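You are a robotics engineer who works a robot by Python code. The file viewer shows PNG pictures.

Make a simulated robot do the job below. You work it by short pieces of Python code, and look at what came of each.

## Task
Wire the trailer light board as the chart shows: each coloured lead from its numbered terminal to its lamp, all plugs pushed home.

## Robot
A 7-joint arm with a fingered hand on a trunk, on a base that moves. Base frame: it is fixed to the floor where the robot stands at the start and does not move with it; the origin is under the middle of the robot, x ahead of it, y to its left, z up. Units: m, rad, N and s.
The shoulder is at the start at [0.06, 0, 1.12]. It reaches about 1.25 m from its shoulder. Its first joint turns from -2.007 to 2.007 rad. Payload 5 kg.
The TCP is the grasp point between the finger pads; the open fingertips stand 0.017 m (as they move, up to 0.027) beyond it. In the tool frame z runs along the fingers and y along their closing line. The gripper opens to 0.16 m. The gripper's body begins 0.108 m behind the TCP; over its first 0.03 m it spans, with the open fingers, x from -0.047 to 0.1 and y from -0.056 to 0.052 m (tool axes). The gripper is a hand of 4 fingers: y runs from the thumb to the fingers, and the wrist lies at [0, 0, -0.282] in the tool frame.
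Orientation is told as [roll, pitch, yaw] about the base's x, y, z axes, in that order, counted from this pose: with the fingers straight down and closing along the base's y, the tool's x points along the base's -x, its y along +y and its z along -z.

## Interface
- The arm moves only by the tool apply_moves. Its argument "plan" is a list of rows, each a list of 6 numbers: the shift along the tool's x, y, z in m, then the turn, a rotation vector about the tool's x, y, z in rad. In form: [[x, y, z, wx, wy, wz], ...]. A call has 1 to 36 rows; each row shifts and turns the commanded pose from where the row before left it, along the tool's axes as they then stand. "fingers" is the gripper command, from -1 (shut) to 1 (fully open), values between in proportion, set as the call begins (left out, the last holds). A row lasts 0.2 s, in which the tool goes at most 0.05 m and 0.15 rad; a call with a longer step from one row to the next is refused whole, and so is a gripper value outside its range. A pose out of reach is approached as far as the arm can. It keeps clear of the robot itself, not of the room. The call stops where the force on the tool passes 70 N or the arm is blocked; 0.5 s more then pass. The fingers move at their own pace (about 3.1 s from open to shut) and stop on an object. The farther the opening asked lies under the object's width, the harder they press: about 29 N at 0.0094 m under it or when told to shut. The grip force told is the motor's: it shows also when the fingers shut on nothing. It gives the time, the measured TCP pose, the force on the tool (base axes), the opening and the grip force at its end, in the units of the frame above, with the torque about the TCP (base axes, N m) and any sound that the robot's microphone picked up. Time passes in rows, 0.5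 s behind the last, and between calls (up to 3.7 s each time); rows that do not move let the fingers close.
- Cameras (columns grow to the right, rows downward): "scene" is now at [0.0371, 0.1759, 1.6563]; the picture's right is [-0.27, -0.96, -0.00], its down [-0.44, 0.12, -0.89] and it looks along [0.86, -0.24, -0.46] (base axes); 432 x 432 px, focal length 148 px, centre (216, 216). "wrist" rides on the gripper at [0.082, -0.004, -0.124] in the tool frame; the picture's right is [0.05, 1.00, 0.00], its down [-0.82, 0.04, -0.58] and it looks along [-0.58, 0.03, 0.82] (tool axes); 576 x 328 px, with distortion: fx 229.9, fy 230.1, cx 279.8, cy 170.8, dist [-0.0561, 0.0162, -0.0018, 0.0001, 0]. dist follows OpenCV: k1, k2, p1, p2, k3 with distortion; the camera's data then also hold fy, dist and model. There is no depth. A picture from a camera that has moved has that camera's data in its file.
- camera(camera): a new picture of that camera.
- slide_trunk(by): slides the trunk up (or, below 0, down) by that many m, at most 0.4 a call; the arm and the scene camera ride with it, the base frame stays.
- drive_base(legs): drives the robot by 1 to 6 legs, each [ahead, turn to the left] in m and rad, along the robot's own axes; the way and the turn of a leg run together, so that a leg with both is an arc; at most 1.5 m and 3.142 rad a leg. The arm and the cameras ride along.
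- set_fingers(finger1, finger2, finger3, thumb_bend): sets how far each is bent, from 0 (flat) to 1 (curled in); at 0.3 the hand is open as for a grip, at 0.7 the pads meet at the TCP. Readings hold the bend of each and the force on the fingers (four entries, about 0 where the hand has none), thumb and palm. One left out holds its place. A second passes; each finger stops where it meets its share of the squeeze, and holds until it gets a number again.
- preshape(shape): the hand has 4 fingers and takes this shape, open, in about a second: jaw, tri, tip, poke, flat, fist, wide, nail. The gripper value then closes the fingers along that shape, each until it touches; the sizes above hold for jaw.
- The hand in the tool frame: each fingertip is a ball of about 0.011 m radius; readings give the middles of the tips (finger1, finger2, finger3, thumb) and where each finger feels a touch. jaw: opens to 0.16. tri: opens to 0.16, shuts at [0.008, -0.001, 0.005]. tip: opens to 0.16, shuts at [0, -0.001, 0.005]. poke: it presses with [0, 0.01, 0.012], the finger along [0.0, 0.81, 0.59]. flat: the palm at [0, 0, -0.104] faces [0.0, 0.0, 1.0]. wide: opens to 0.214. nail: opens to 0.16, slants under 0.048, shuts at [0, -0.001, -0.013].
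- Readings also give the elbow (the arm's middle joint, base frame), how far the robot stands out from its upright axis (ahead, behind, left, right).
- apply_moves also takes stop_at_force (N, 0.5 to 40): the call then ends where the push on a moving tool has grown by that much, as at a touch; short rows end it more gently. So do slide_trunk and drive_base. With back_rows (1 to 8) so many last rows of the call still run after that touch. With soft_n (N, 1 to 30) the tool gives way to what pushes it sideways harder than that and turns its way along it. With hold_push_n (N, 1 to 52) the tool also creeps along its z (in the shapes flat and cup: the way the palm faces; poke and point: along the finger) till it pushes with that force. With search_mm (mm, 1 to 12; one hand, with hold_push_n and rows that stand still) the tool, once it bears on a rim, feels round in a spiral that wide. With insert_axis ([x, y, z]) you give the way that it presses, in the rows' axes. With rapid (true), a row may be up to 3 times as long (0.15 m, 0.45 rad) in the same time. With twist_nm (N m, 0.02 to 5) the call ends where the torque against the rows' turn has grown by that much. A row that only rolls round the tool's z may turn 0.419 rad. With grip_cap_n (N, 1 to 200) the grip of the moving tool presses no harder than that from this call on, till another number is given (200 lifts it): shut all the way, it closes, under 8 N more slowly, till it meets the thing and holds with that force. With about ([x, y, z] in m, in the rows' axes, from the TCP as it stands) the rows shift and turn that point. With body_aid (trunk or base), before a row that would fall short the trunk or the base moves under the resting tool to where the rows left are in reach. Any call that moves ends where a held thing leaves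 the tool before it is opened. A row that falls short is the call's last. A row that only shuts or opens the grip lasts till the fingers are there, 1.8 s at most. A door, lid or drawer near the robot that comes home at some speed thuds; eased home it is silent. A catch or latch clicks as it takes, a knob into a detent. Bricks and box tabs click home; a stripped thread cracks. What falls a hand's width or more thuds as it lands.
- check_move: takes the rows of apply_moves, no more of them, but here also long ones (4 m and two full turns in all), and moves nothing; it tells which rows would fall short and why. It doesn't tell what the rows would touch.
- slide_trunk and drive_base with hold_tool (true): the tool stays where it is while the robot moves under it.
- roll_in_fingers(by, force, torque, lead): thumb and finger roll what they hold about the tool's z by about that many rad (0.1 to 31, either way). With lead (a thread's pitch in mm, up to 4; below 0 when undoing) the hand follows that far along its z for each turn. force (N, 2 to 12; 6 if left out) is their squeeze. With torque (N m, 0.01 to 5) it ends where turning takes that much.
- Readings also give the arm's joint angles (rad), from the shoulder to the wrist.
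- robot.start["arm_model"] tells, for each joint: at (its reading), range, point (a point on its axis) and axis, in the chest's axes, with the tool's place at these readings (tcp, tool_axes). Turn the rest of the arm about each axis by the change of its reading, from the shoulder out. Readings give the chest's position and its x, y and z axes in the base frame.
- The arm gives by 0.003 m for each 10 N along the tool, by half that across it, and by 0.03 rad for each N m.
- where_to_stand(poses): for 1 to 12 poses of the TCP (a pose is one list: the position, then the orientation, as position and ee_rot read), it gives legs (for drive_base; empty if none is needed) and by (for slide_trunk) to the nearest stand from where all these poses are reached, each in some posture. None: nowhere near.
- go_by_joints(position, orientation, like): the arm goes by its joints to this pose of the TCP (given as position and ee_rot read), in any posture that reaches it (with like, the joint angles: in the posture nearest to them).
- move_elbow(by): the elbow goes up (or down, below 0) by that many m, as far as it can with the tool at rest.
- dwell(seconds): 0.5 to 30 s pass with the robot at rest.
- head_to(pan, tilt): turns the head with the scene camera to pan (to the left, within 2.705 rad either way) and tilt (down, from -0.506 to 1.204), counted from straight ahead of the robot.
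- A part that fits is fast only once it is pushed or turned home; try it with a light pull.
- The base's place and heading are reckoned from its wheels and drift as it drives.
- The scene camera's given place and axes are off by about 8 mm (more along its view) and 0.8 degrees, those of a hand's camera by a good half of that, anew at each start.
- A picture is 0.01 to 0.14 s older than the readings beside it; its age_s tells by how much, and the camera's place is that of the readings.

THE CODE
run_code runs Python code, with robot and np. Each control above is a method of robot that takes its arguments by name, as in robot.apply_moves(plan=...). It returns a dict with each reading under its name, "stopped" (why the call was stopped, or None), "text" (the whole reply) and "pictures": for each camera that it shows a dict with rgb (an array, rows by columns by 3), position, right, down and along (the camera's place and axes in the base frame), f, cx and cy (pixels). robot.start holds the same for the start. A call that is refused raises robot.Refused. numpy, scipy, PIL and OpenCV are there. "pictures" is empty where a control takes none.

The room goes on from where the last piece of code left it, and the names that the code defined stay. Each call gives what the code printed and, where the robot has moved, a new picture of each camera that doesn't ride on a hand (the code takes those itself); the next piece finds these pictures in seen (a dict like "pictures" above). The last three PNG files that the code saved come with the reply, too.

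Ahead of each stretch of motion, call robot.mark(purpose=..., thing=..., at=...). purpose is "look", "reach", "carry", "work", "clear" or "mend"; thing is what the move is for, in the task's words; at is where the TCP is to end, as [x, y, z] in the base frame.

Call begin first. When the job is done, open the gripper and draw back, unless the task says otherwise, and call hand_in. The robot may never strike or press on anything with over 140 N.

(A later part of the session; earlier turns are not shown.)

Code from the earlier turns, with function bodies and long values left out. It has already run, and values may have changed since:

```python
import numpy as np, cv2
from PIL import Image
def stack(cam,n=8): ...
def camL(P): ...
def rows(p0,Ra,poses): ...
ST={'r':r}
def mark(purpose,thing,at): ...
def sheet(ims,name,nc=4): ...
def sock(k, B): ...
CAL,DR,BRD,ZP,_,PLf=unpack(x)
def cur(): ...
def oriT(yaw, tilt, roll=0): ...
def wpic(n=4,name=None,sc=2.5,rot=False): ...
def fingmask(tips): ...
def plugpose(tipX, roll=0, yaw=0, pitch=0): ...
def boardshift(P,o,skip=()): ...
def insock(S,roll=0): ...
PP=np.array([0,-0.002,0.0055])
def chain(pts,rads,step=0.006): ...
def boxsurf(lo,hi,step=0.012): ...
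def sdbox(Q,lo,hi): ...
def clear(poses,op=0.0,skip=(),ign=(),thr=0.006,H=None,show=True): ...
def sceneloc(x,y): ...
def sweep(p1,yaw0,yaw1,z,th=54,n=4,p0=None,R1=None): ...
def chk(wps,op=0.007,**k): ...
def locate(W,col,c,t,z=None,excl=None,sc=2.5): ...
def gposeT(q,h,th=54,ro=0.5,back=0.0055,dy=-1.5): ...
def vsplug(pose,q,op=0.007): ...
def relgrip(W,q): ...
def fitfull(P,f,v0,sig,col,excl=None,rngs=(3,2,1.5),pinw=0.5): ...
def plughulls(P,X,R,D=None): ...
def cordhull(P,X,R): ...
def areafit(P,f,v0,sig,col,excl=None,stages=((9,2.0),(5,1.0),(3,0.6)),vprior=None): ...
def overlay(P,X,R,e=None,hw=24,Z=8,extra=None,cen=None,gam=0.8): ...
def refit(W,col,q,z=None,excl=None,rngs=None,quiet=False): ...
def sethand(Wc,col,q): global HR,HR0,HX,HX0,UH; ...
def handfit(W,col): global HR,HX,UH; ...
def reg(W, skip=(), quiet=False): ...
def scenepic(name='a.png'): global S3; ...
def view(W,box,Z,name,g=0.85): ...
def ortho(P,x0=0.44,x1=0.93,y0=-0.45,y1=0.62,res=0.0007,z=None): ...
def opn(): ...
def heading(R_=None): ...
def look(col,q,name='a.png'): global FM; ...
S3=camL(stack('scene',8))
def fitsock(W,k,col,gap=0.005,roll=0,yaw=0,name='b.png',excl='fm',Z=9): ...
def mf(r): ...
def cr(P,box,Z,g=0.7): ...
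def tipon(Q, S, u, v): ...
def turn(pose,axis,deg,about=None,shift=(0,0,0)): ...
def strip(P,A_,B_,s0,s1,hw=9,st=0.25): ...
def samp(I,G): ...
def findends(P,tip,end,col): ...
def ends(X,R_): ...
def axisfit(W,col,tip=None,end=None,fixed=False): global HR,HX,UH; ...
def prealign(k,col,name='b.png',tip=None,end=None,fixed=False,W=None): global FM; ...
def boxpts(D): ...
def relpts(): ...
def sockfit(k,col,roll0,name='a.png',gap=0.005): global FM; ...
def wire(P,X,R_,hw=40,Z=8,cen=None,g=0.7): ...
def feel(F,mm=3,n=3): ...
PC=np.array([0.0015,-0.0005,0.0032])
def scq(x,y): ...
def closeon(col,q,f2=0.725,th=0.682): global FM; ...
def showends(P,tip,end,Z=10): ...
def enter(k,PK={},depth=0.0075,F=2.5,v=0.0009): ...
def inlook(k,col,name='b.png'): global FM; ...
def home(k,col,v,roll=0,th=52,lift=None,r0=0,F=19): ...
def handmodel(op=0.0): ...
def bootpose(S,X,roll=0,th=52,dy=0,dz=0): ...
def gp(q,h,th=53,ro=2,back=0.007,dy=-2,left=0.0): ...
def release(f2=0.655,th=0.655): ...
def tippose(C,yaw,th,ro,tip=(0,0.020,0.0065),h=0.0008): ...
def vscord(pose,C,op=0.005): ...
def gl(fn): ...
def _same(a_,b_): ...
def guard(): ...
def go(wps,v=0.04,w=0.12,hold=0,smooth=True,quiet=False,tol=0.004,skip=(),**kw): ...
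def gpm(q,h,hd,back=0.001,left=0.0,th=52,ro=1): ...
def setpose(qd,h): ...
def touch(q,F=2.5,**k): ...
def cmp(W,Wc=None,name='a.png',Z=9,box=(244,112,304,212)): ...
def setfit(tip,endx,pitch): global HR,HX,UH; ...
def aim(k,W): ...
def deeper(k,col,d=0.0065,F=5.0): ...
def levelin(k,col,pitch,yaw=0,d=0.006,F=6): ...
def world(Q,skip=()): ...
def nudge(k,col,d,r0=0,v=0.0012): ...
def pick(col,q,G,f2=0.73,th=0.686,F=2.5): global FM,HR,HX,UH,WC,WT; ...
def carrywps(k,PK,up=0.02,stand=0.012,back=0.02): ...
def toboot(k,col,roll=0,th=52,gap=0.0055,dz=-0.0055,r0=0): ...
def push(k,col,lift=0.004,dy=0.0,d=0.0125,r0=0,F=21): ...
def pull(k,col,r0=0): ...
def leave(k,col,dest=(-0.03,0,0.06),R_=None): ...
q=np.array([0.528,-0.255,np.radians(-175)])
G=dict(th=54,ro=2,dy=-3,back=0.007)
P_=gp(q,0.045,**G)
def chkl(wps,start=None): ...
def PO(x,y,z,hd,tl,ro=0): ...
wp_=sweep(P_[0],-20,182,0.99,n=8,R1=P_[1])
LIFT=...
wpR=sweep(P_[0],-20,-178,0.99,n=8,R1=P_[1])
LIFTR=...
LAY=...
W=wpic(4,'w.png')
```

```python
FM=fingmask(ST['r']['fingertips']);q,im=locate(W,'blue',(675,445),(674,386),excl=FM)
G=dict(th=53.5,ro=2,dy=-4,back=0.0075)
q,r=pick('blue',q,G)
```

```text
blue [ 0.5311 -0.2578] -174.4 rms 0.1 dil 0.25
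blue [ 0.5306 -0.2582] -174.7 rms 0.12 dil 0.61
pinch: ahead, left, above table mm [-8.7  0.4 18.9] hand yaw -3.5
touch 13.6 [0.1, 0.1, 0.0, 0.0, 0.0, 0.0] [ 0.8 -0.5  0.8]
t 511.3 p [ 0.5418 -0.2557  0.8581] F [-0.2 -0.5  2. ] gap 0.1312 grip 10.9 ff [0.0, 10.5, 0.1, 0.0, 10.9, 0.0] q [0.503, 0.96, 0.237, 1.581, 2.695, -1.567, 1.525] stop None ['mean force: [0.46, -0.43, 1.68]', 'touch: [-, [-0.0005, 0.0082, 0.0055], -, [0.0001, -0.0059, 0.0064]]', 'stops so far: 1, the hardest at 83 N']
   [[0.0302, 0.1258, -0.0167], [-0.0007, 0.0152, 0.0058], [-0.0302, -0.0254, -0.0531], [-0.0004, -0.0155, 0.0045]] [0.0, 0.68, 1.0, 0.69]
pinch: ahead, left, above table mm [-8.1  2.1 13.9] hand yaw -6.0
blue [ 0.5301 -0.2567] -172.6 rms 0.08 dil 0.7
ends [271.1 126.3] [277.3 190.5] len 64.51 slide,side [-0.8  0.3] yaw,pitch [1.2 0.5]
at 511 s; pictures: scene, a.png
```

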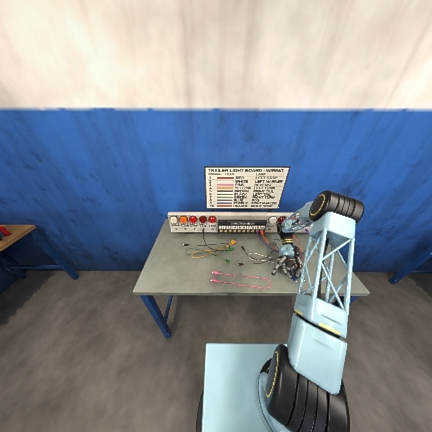

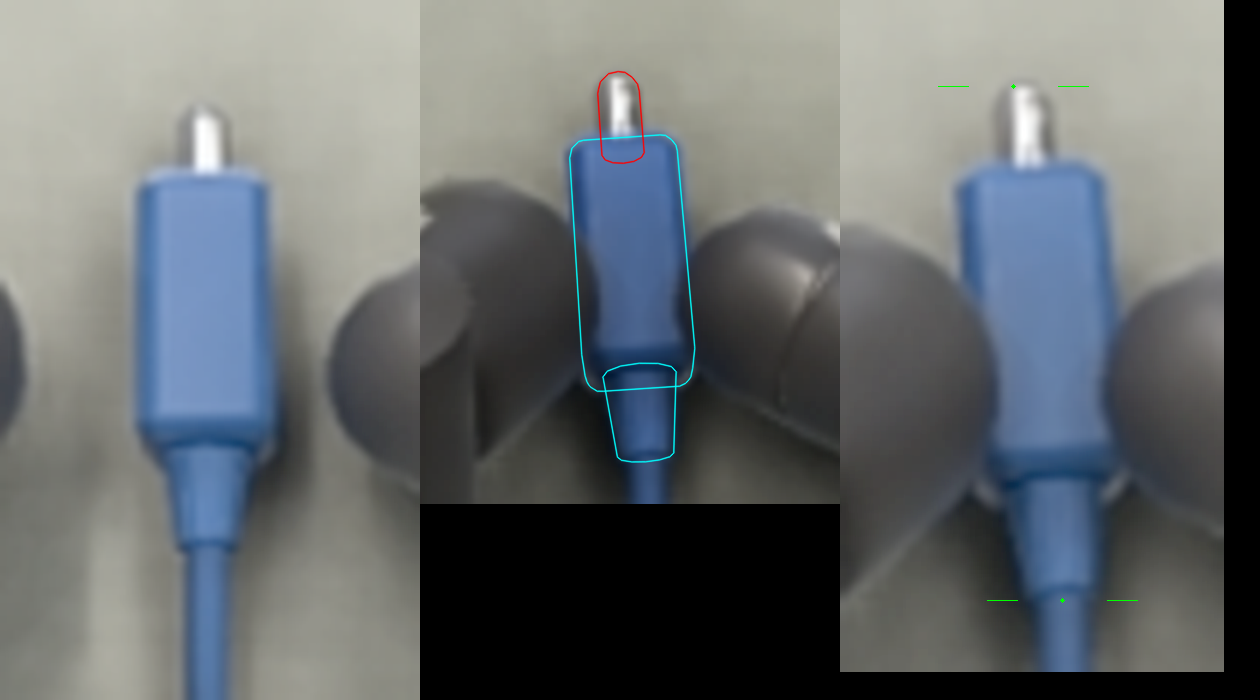

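```python
LIFTR=[PO(.54,-.25,.90,-178,55),PO(.53,-.22,1.02,-172,60),PO(.55,-.14,1.20,-135,72),PO(.63,-.02,1.38,-75,86),PO(.74,.01,1.53,-28,97),PO(.82,-.04,1.60,0,100)]
LAY=[PO(.845,-.05,1.53,-5,98),PO(.70,-.03,1.37,-5,85),PO(.66,.08,1.20,0,68),PO(.70,.19,1.04,0,54),PO(.80,.228,.93,-8,50),PO(.865,.228,.905,-10,46)]
chkl(LIFTR+LAY)
mark('carry','blue lead plug to FOG',sock('FOG',BRD)-[0.03,0,-0.008])
r=go(LIFTR[:1],v=0.012,hold=2);W=wpic(6);cmp(W)
```

```text
every row is in reach
t 513.1 p [ 0.5386 -0.2508  0.8994] F [-0.1 -0.4  0.9] gap 0.1319 grip 9.3 ff [0.0, 9.6, 0.0, 0.1, 9.5, 0.1] q [0.51, 0.908, 0.251, 1.59, 2.717, -1.639, 1.487] stop None ['mean force: [0.36, 0.35, -0.02]', 'touch: [-, [-0.001, 0.0075, 0.0048], -, [-0.0003, -0.0054, 0.0043]]', "joints allow a turn about the tool's z of: [1.571, -4.887]", 'stops so far: 1, the hardest at 83 N']
  est [ 0.5399 -0.2502  0.8998] err [-0.0014 -0.0008 -0.0006] 0.0068
at 513 s; pictures: scene, a.png
```

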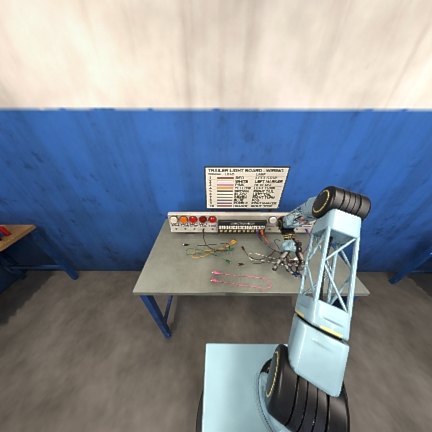

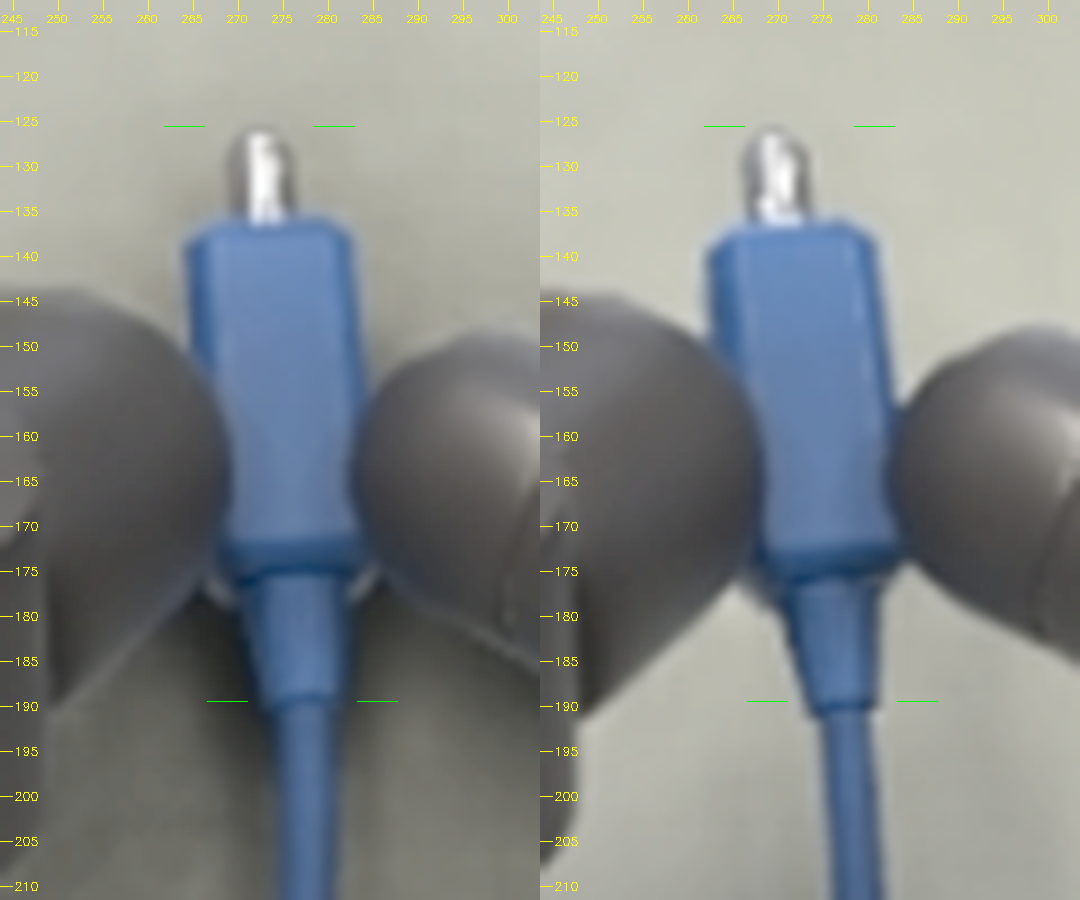

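```python
def scenewide(name='s.png'):
    global S3
    S3=camL(stack('scene',6));Image.fromarray(S3['rgb']).crop((135,90,345,300)).resize((1260,1260),Image.BICUBIC).save(name)
r=go(LIFTR[1:4],v=0.03,w=0.09);scenewide();W=wpic(4,'w.png')
```

```text
t 518.8 p [ 0.6299 -0.0208  1.3796] F [ 0.4 -0.6 -0.7] gap 0.1315 grip 9.3 ff [0.1, 9.4, 0.1, 0.0, 9.4, 0.0] q [-0.265, 0.171, 0.246, 1.957, 1.726, -1.766, 0.581] stop None ['touch: [-, [-0.001, 0.0071, 0.0059], -, [-0.0002, -0.0057, 0.0054]]', "joints allow a turn about the tool's z of: [2.269, -3.491]", 'stops so far: 1, the hardest at 83 N']
  est [ 0.6297 -0.0202  1.3797] err [-0.0001 -0.0008 -0.0004] 0.0041
at 519 s; pictures: scene, s.png, w.png
```

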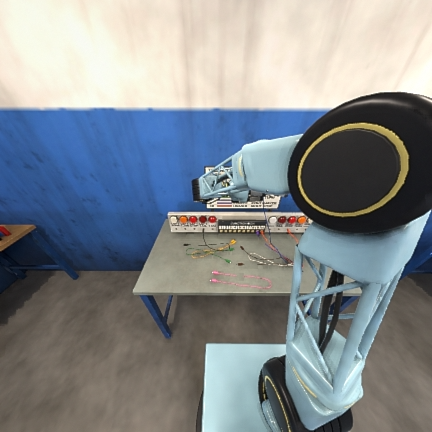

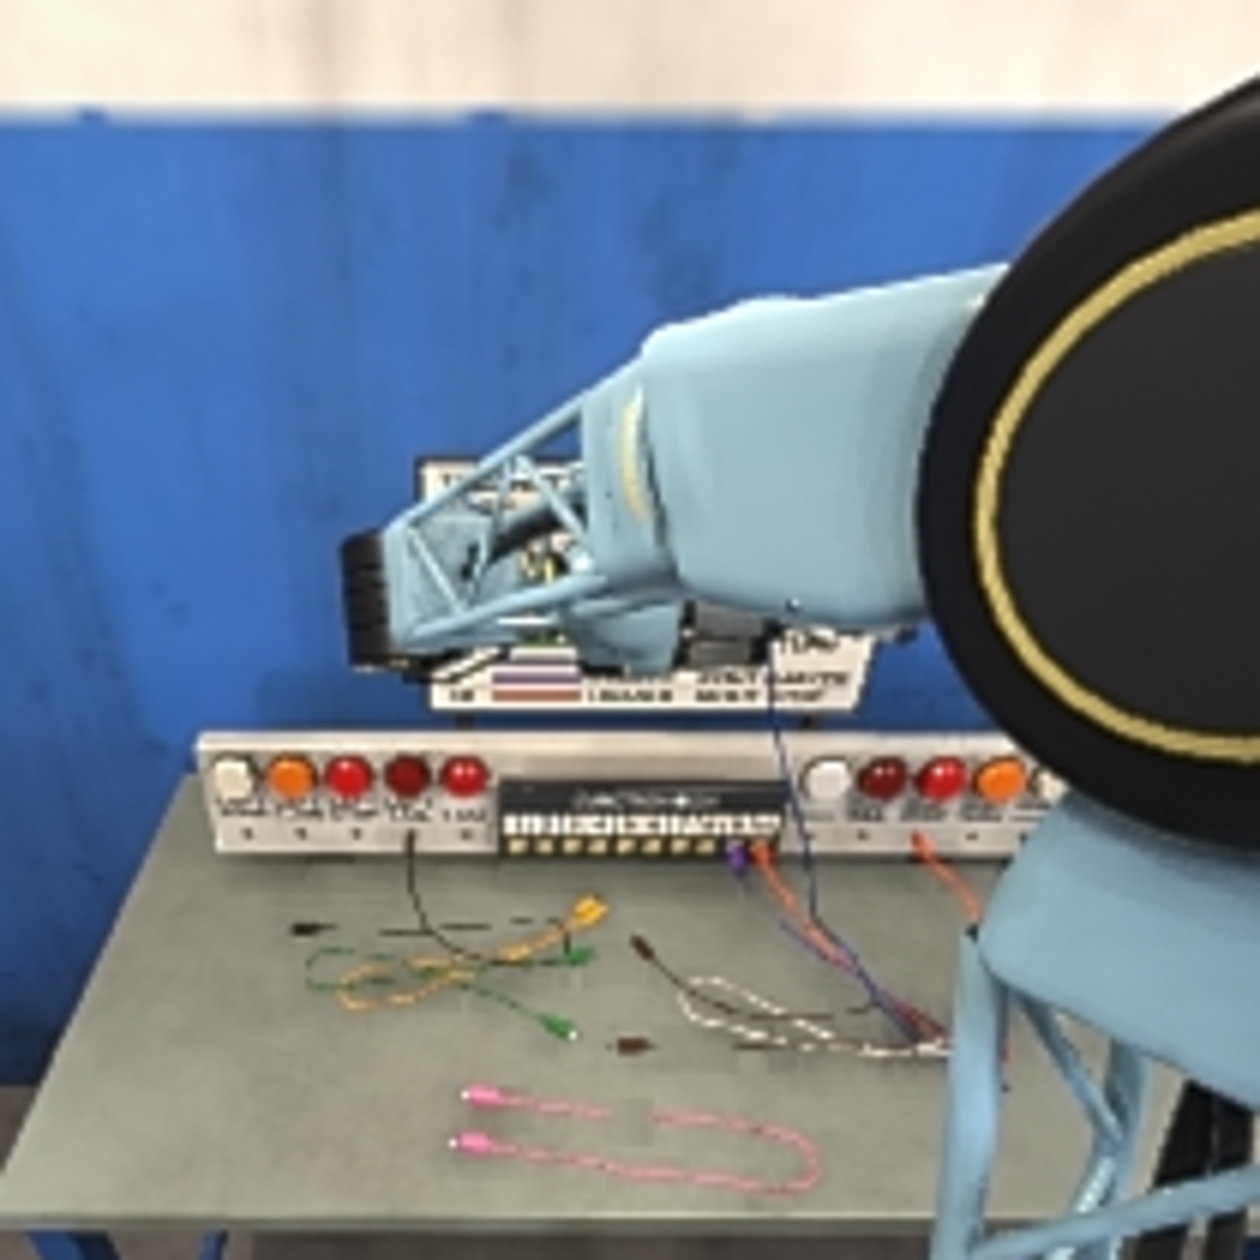

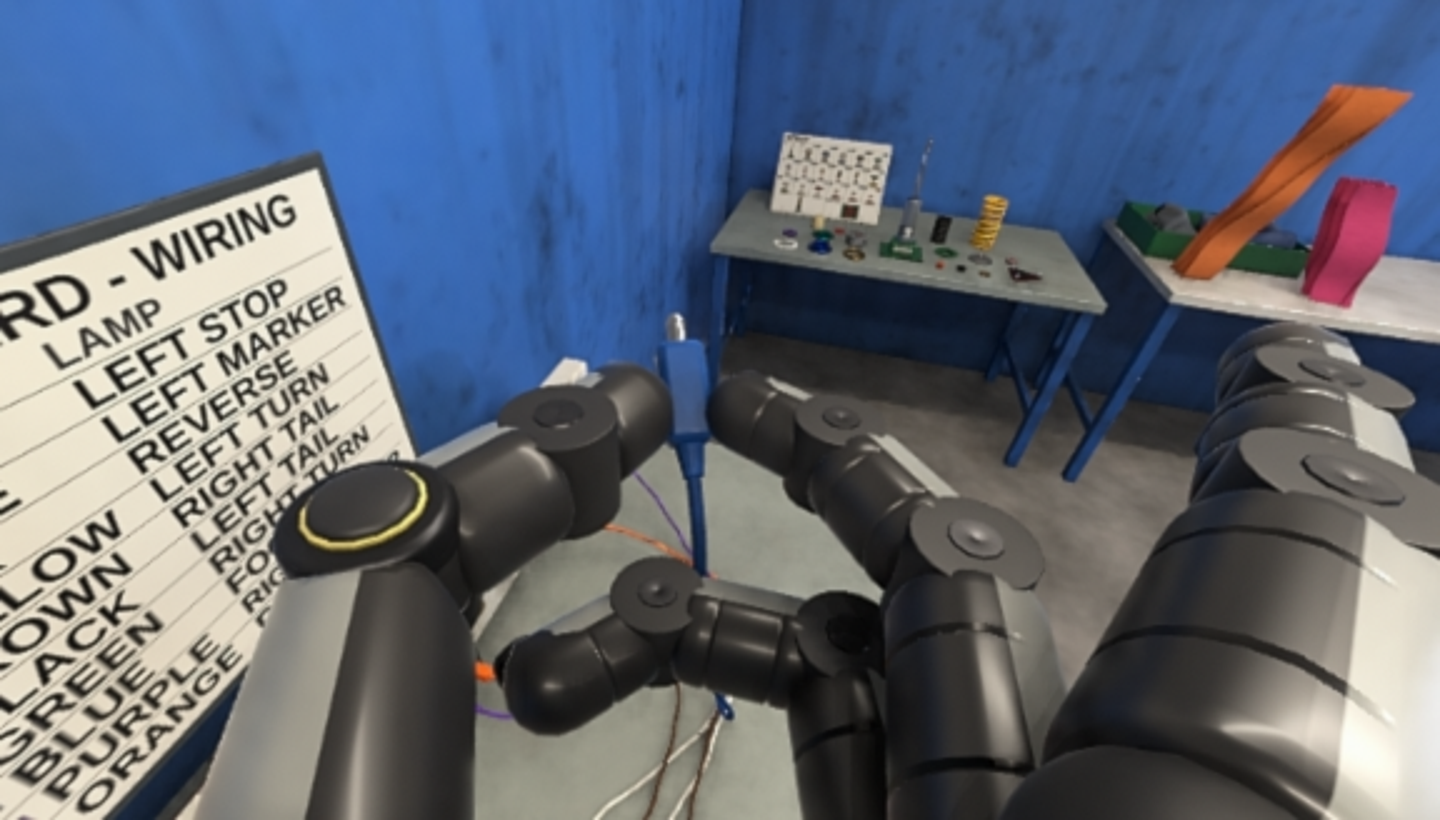

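```python
r=go(LIFTR[4:],v=0.022,w=0.08,hold=3);scenewide();W=wpic(4,'w.png')
```

```text
t 523.8 p [ 0.8203 -0.0402  1.5987] F [ 0.2  0.3 -0.6] gap 0.1312 grip 8.4 ff [0.1, 8.5, 0.0, 0.0, 9.1, 0.0] q [-0.201, -0.079, -0.267, 1.888, -0.171, -0.428, 1.719] stop None ['mean force: [0.15, 0.2, -0.25]', 'touch: [-, [-0.0011, 0.0077, 0.007], -, [-0.0004, -0.005, 0.0057]]', "joints allow a turn about the tool's z of: [1.396, -4.887]", 'stops so far: 1, the hardest at 83 N']
  est [ 0.8198 -0.0401  1.5994] err [ 0.0003 -0.0002 -0.0013] 0.0055
at 526 s; pictures: scene, s.png, w.png
```

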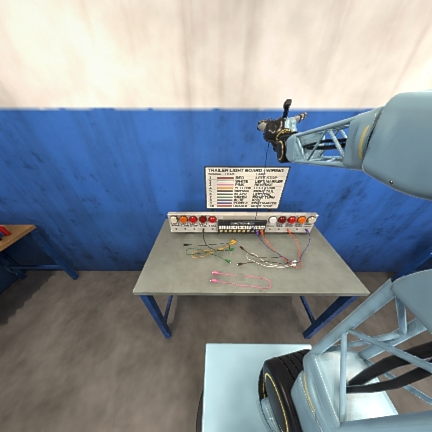

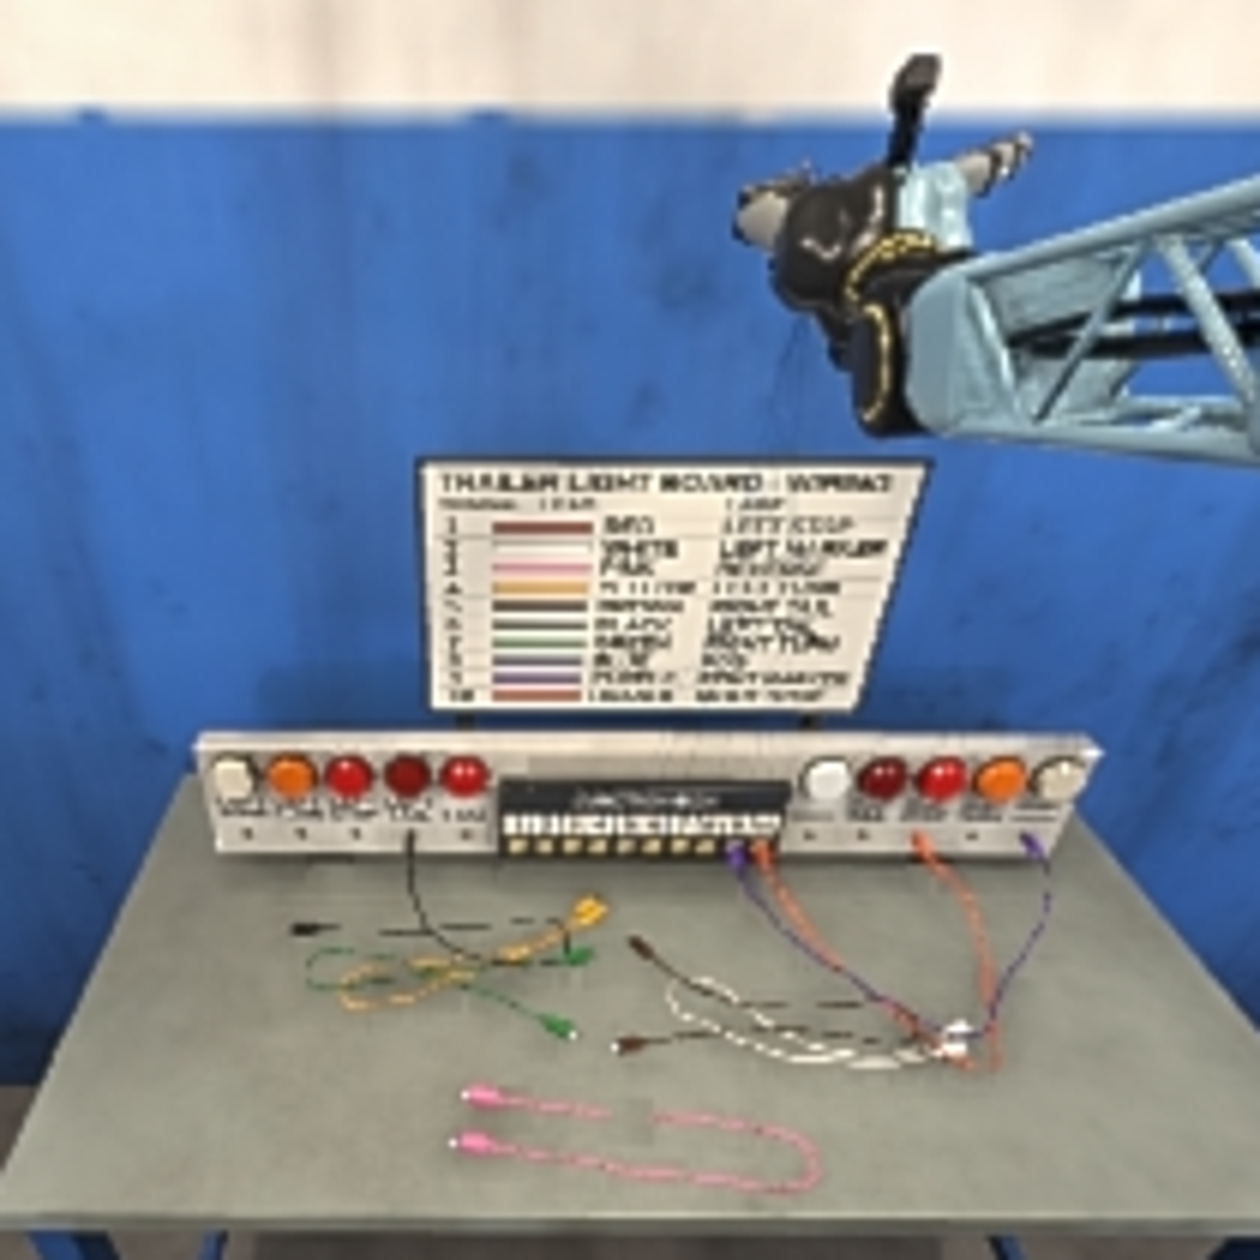

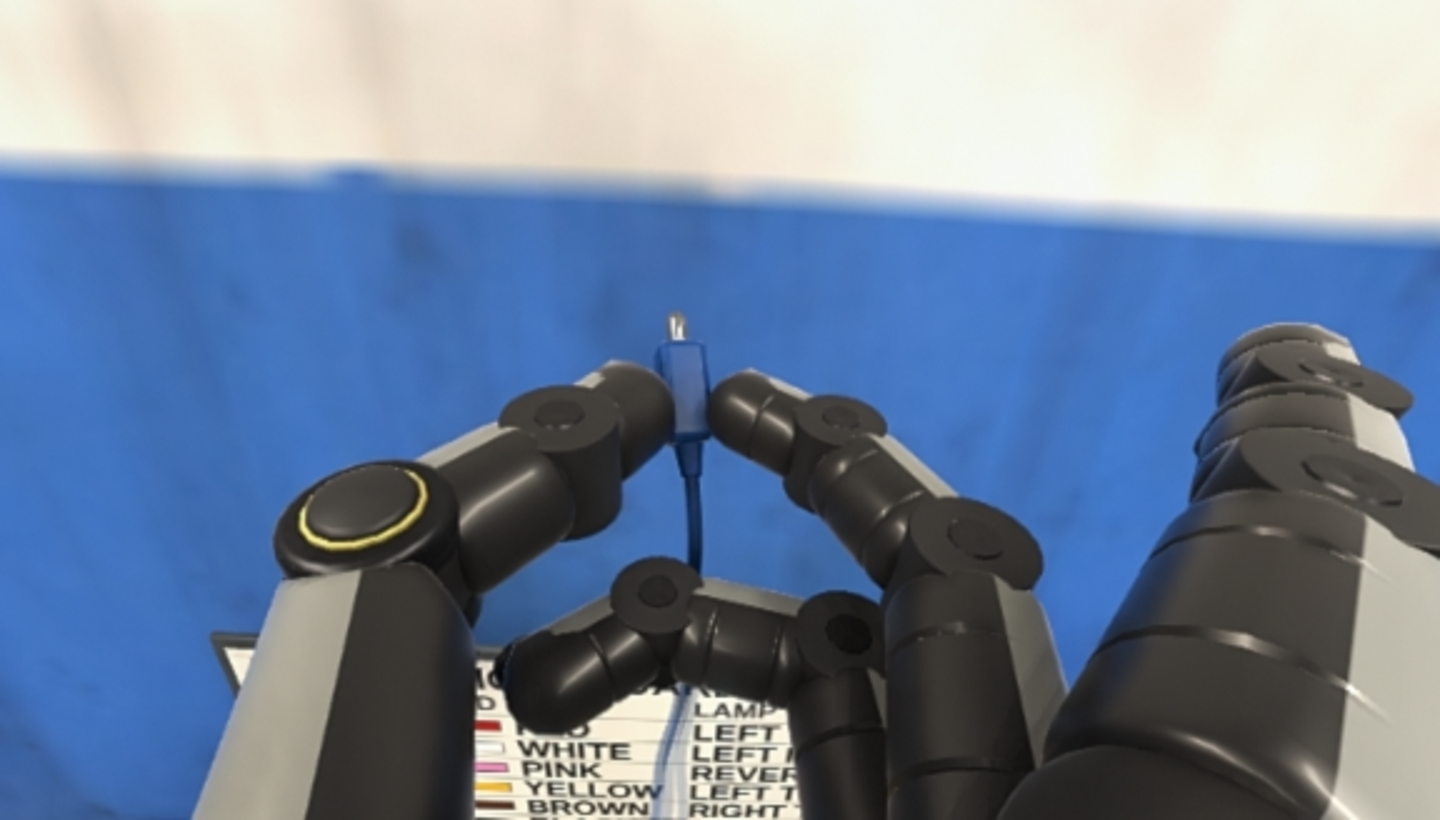

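```python
def swing(n=8,box=(225,195,295,265),Z=6):
    ims=[];ts=[]
    for i_ in range(n):
        r_=robot.camera(camera='scene');ims.append(cr(r_['pictures']['scene'],box,Z,0.8));ts.append(r_.get('t'))
    sheet(ims,'a.png');print(ts)
swing()
```

```text
[None, None, None, None, None, None, None, None]
at 531 s; pictures: a.png
```

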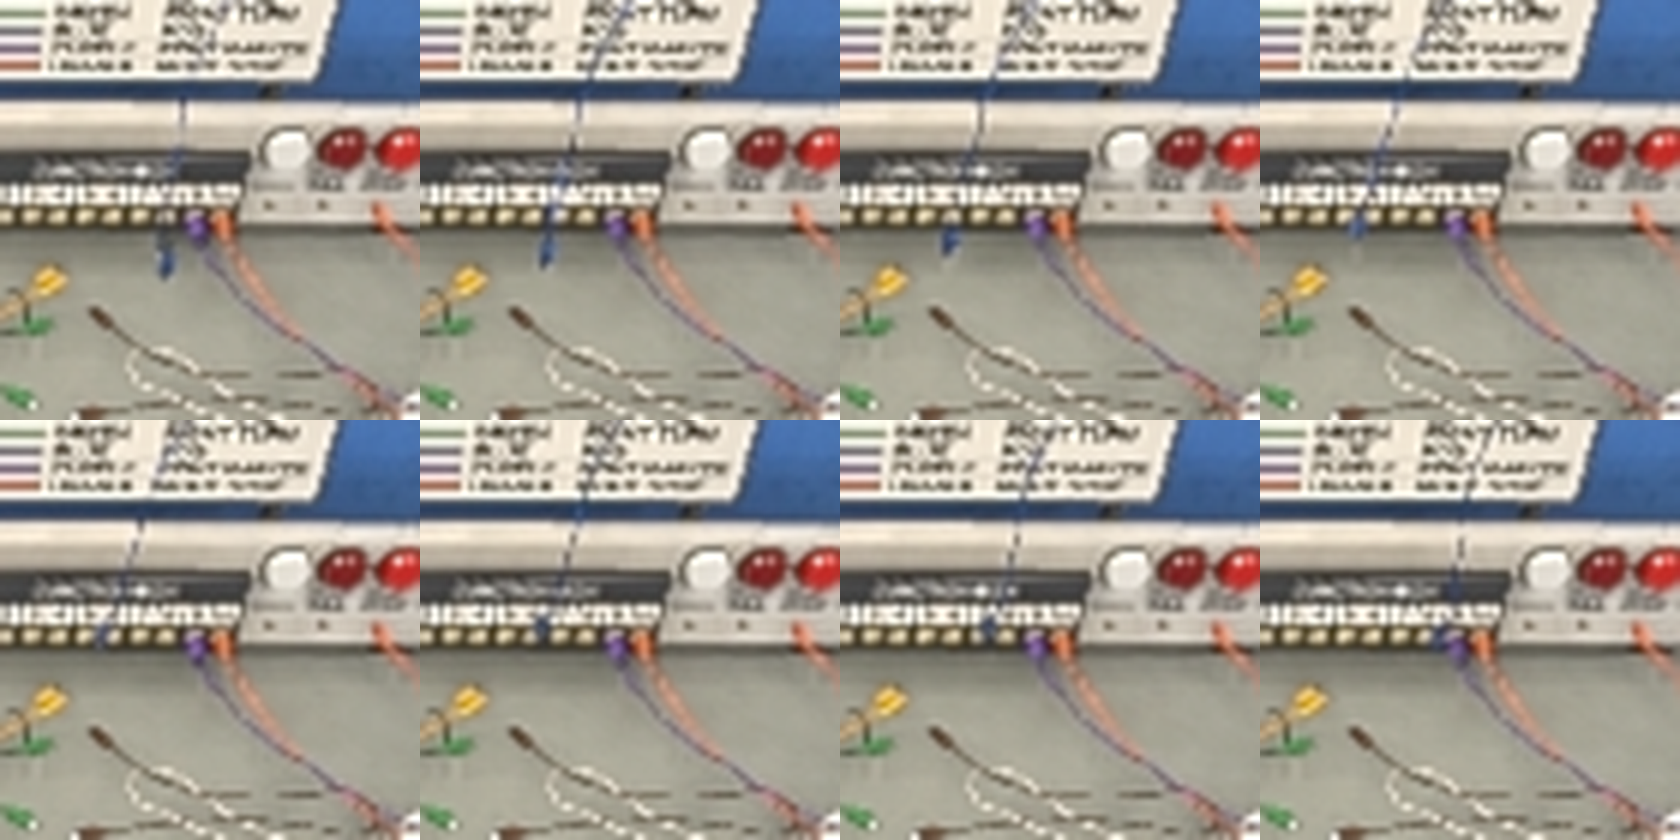

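```python
r=go([PO(.84,-.048,1.545,-4,99)],v=0.012,quiet=True)
r=go([PO(.842,-.05,1.512,-5,98)],v=0.0035,smooth=False,quiet=True);print(r['finger forces'])
r=go([PO(.80,-.045,1.46,-5,94),PO(.71,-.03,1.37,-5,85)],v=0.016,w=0.06)
scenepic('s.png')
```

```text
[0.0, 8.5, 0.1, 0.0, 8.8, 0.0]
t 542.8 p [ 0.7085 -0.0294  1.3715] F [-0.5  0.3  0. ] gap 0.1312 grip 8.7 ff [0.0, 8.4, 0.1, 0.0, 8.7, 0.0] q [-0.18, -0.206, -0.168, 2.361, 0.216, -0.513, 1.356] stop None ['touch: [-, [-0.0016, 0.0082, 0.0076], -, [-0.0009, -0.0045, 0.0063]]', "joints allow a turn about the tool's z of: [1.92, -3.665]", 'stops so far: 1, the hardest at 83 N']
  est [ 0.7092 -0.0298  1.3704] err [-0.0015  0.0006  0.0015] 0.0023
at 543 s; pictures: scene, s.png
```

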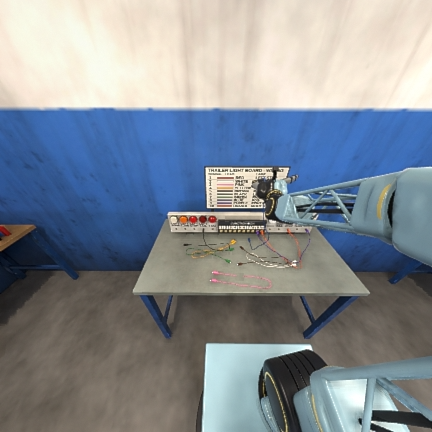

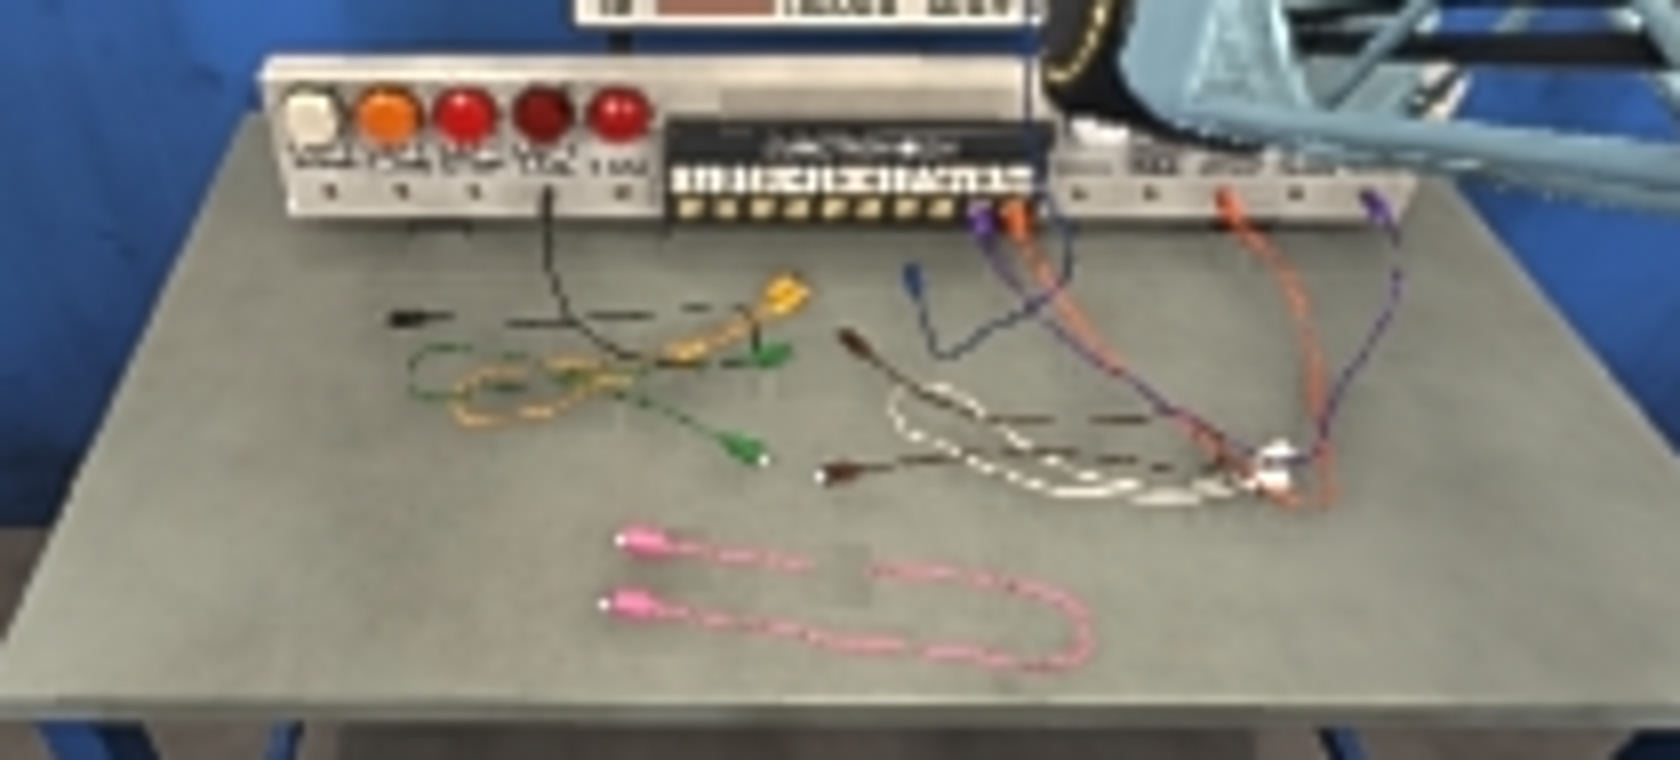

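```python
setfit(np.array([269.3,125.6]),277.3,3)
S=sock('FOG',BRD);PK=dict();P_=plugpose(S-[0.014,0,0],**PK)
wp_=[PO(.66,.08,1.20,0,68),PO(.69,.19,1.04,-4,55),PO(.79,.228,.925,-9,51),P_];chk(wp_,op=0,v=0.028)
r=go(wp_,v=0.028,w=0.08)
W=prealign('FOG','blue');cmp(W);scenepic('s.png')
```

```text
slide,side [-1.1  0.7] yaw 2.7 (array([269.3, 125.6]), array([277.3   , 190.6273]))
25 rows every row is in reach
clearance mm {}
t 548.4 p [0.8593 0.2277 0.9084] F [-0.3  0.5 -0.2] gap 0.1311 grip 8.2 ff [0.0, 8.1, 0.0, 0.0, 8.5, 0.1] q [-0.372, 0.712, 0.07, 1.925, 1.007, -0.536, 1.002] stop None ['touch: [-, [-0.002, 0.0079, 0.0065], -, [-0.0007, -0.0055, 0.0061]]', "joints allow a turn about the tool's z of: [3.142, -6.283]", 'stops so far: 1, the hardest at 83 N']
  est [0.8595 0.228  0.9066] err [-0.0009 -0.0001  0.0032] 0.0092
ends [269.9 124.3] [275.7 190. ] len 65.95 slide,side [-0.6  1.2] yaw,pitch [0.9 4.5]
reg ['LS', 'FOG', '1', '2', '3', '4', '5'] res 0.09 shift mm [ 0.2 -1.3 -0.1]
tip-socket mm [-14.3  -1.    1.7] yaw,pitch [-1.5  1.2] tilt 50.3
at 548 s; pictures: scene, b.png, a.png, s.png
```

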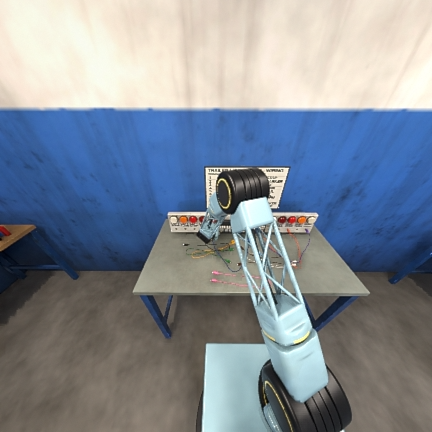

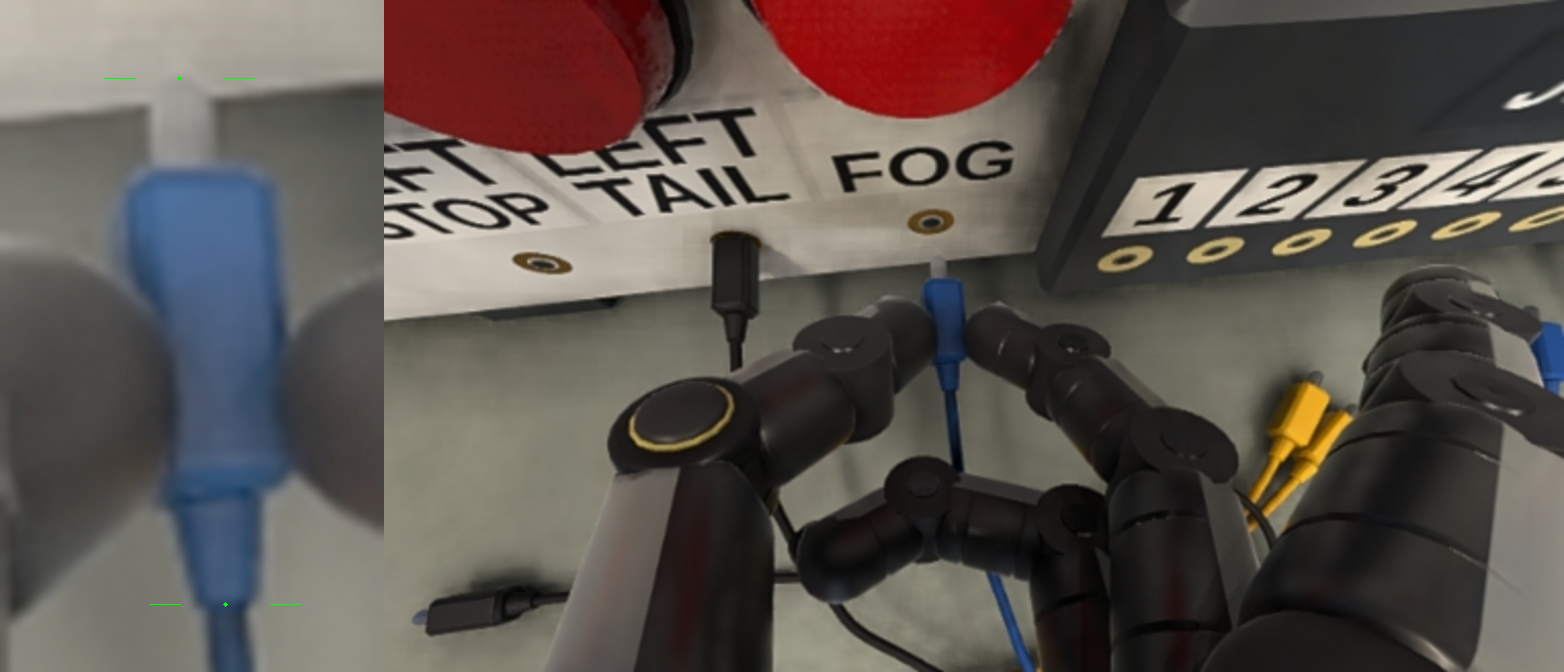

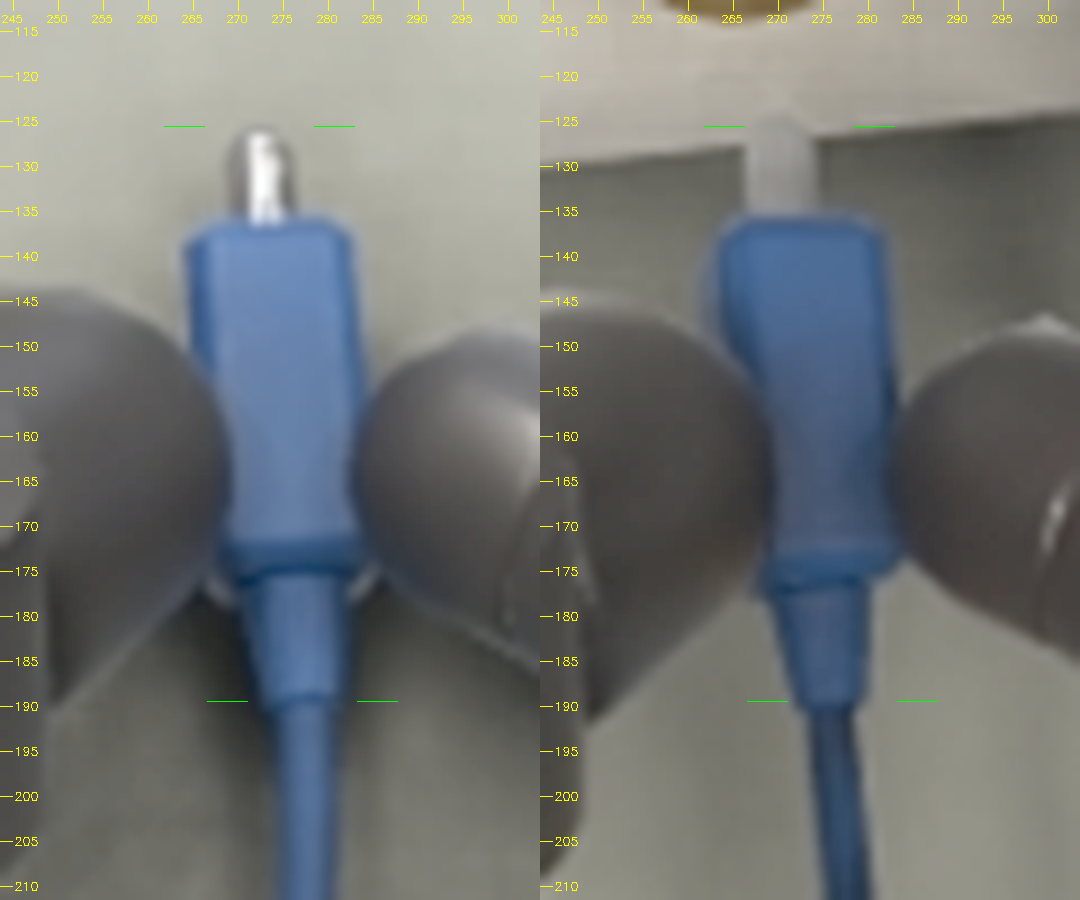

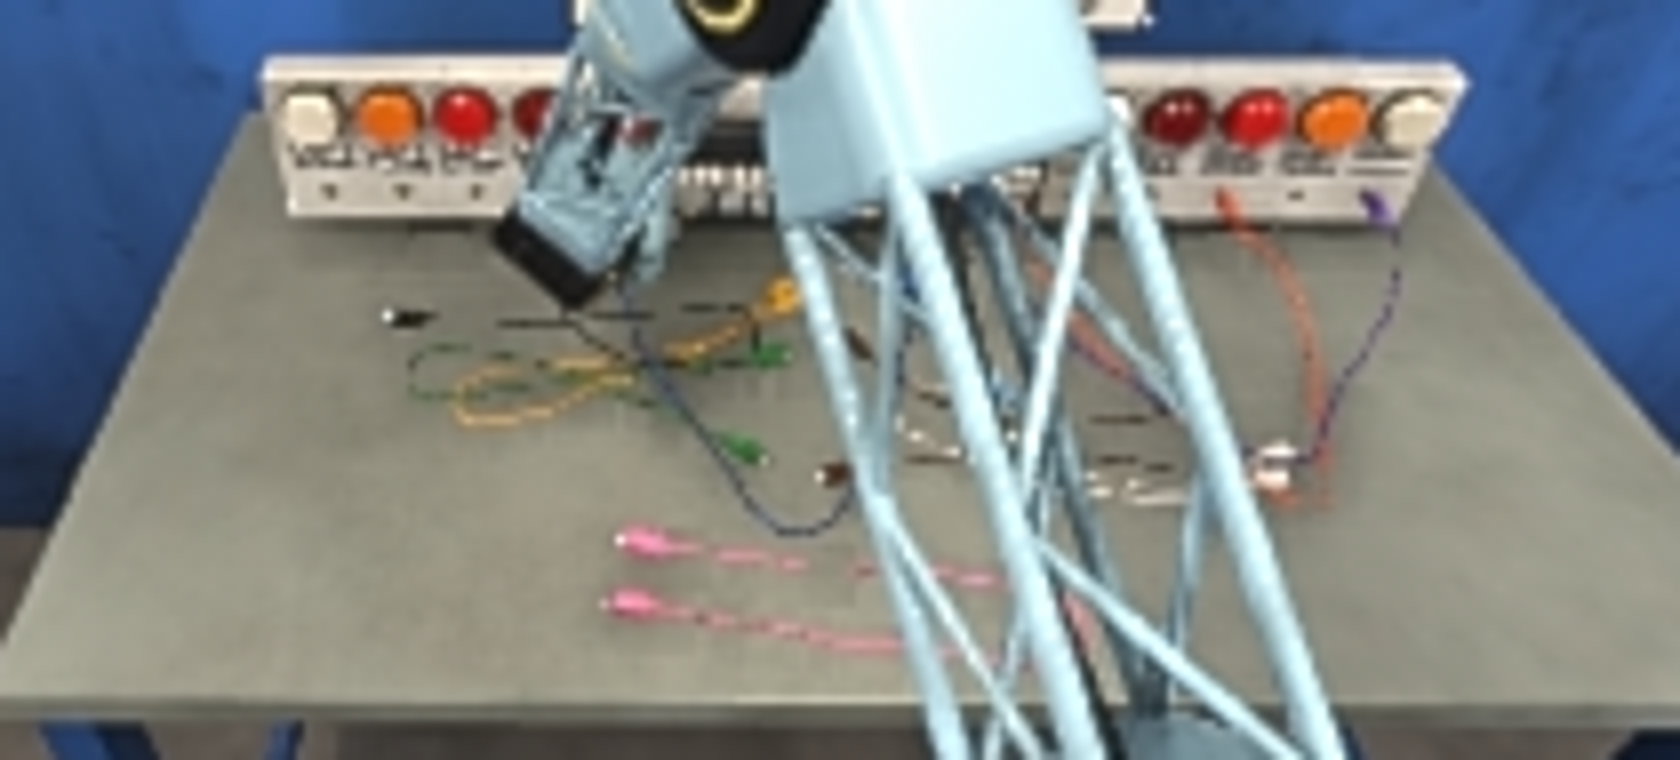

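```python
PK=dict(yaw=-1.0,pitch=0.5)
clear([plugpose(S+[x_,0,0],**PK) for x_ in(0,0.0055)],0.0,thr=0.015)
mark('work','blue lead plug into FOG',plugpose(S+[0.005,0,0],**PK)[0])
r=enter('FOG',PK,depth=0.0065,F=3.0)
o_=inlook('FOG','blue');cmp(o_[0])
```

```text
clearance mm {'f1/box': (7.0, 1), 'f2/board': (13.8, 1), 'f2/box': (11.1, 1), 'th/board': (7.9, 1)}
stopped [ 0.5 -0.2  0.1] [0.0, 0.0, 0.1, 0.0, 0.0, 0.1] tip [ 1.8  1.1 -1. ] []
FOG gap 8.5 yaw -5.0 pitch 2.3 boot-socket [-44.9   3.8  -1.8] rigid tip [ 2.1  0.3 -1.2] boot moved px [-4.3  0. ] rings 4
at 551 s; pictures: scene, b.png, a.png
```

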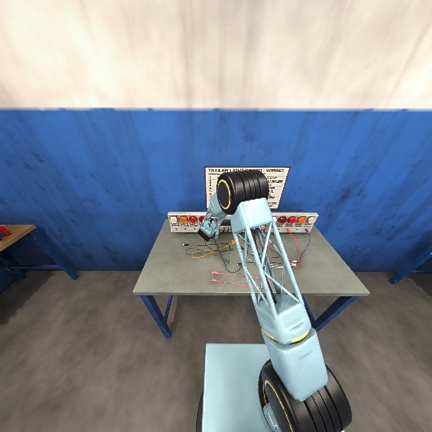

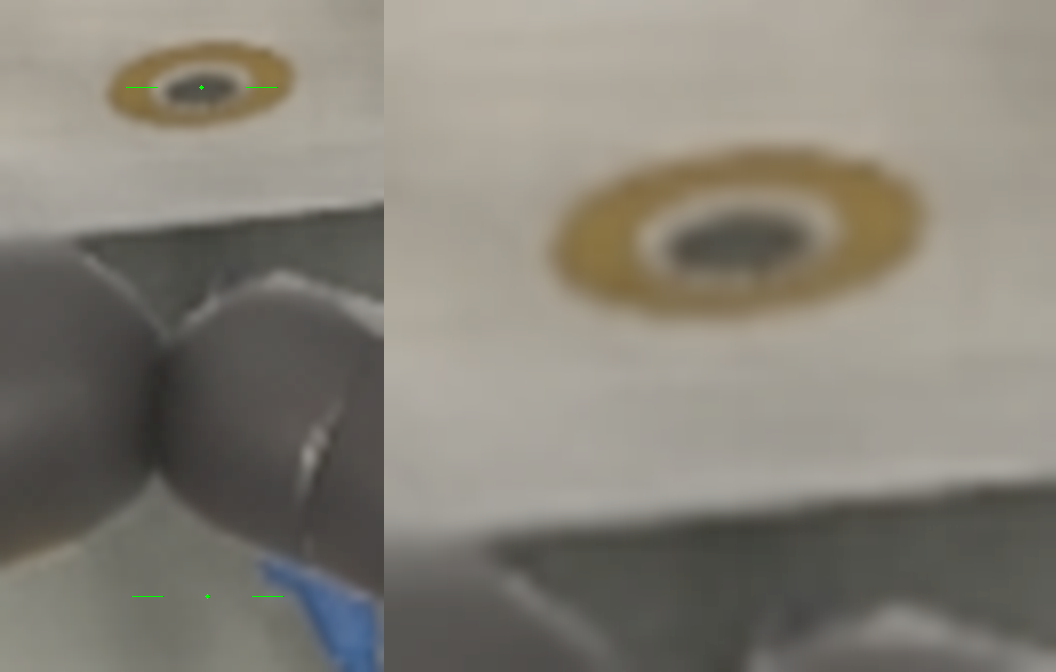

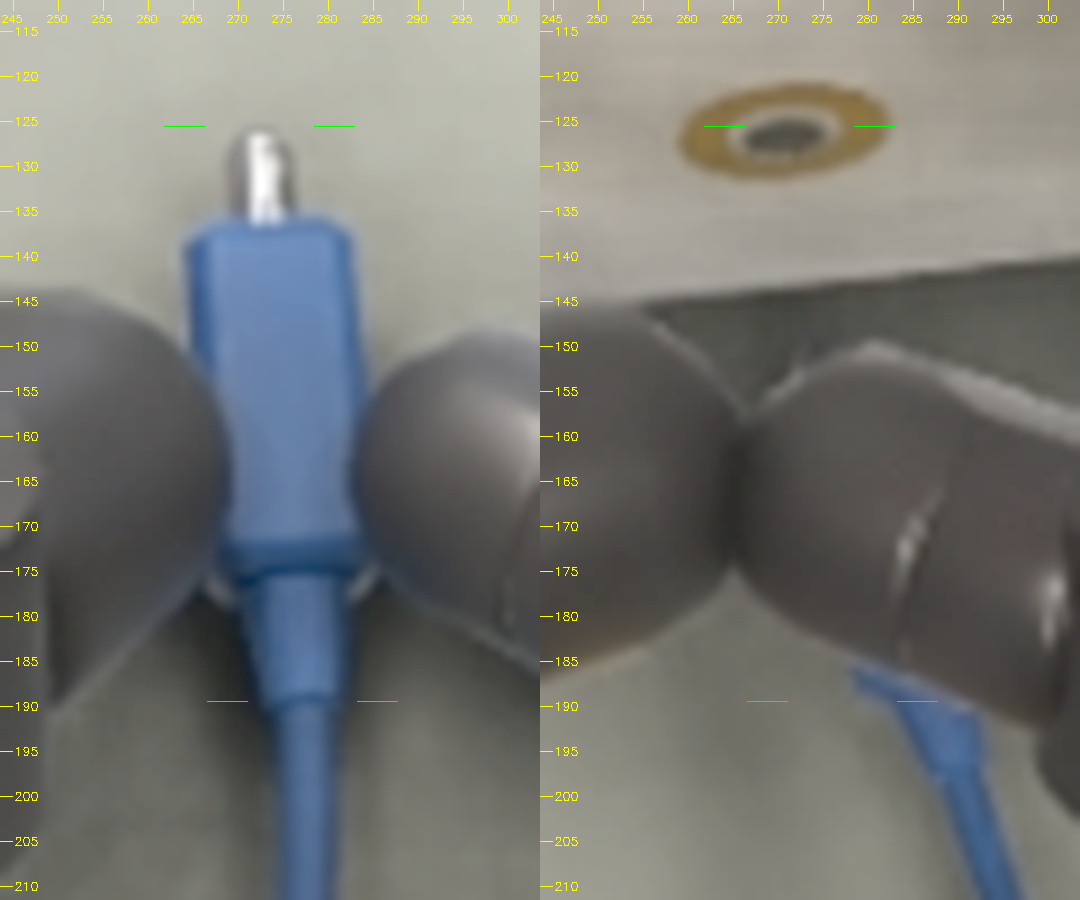

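```python
print(r['stopped'],[l for l in r['text'].split('\n') if l.startswith('heard')])
pa,Ra_=cur();mark('mend','blue lead plug',pa+[-0.03,0,-0.01])
r=release(0.645,0.64);W=wpic(4,'w.png')
```

```text
stopped in row 7: the held thing left the tool; the commanded pose is now the measured one []
at 552 s; pictures: scene, w.png
```

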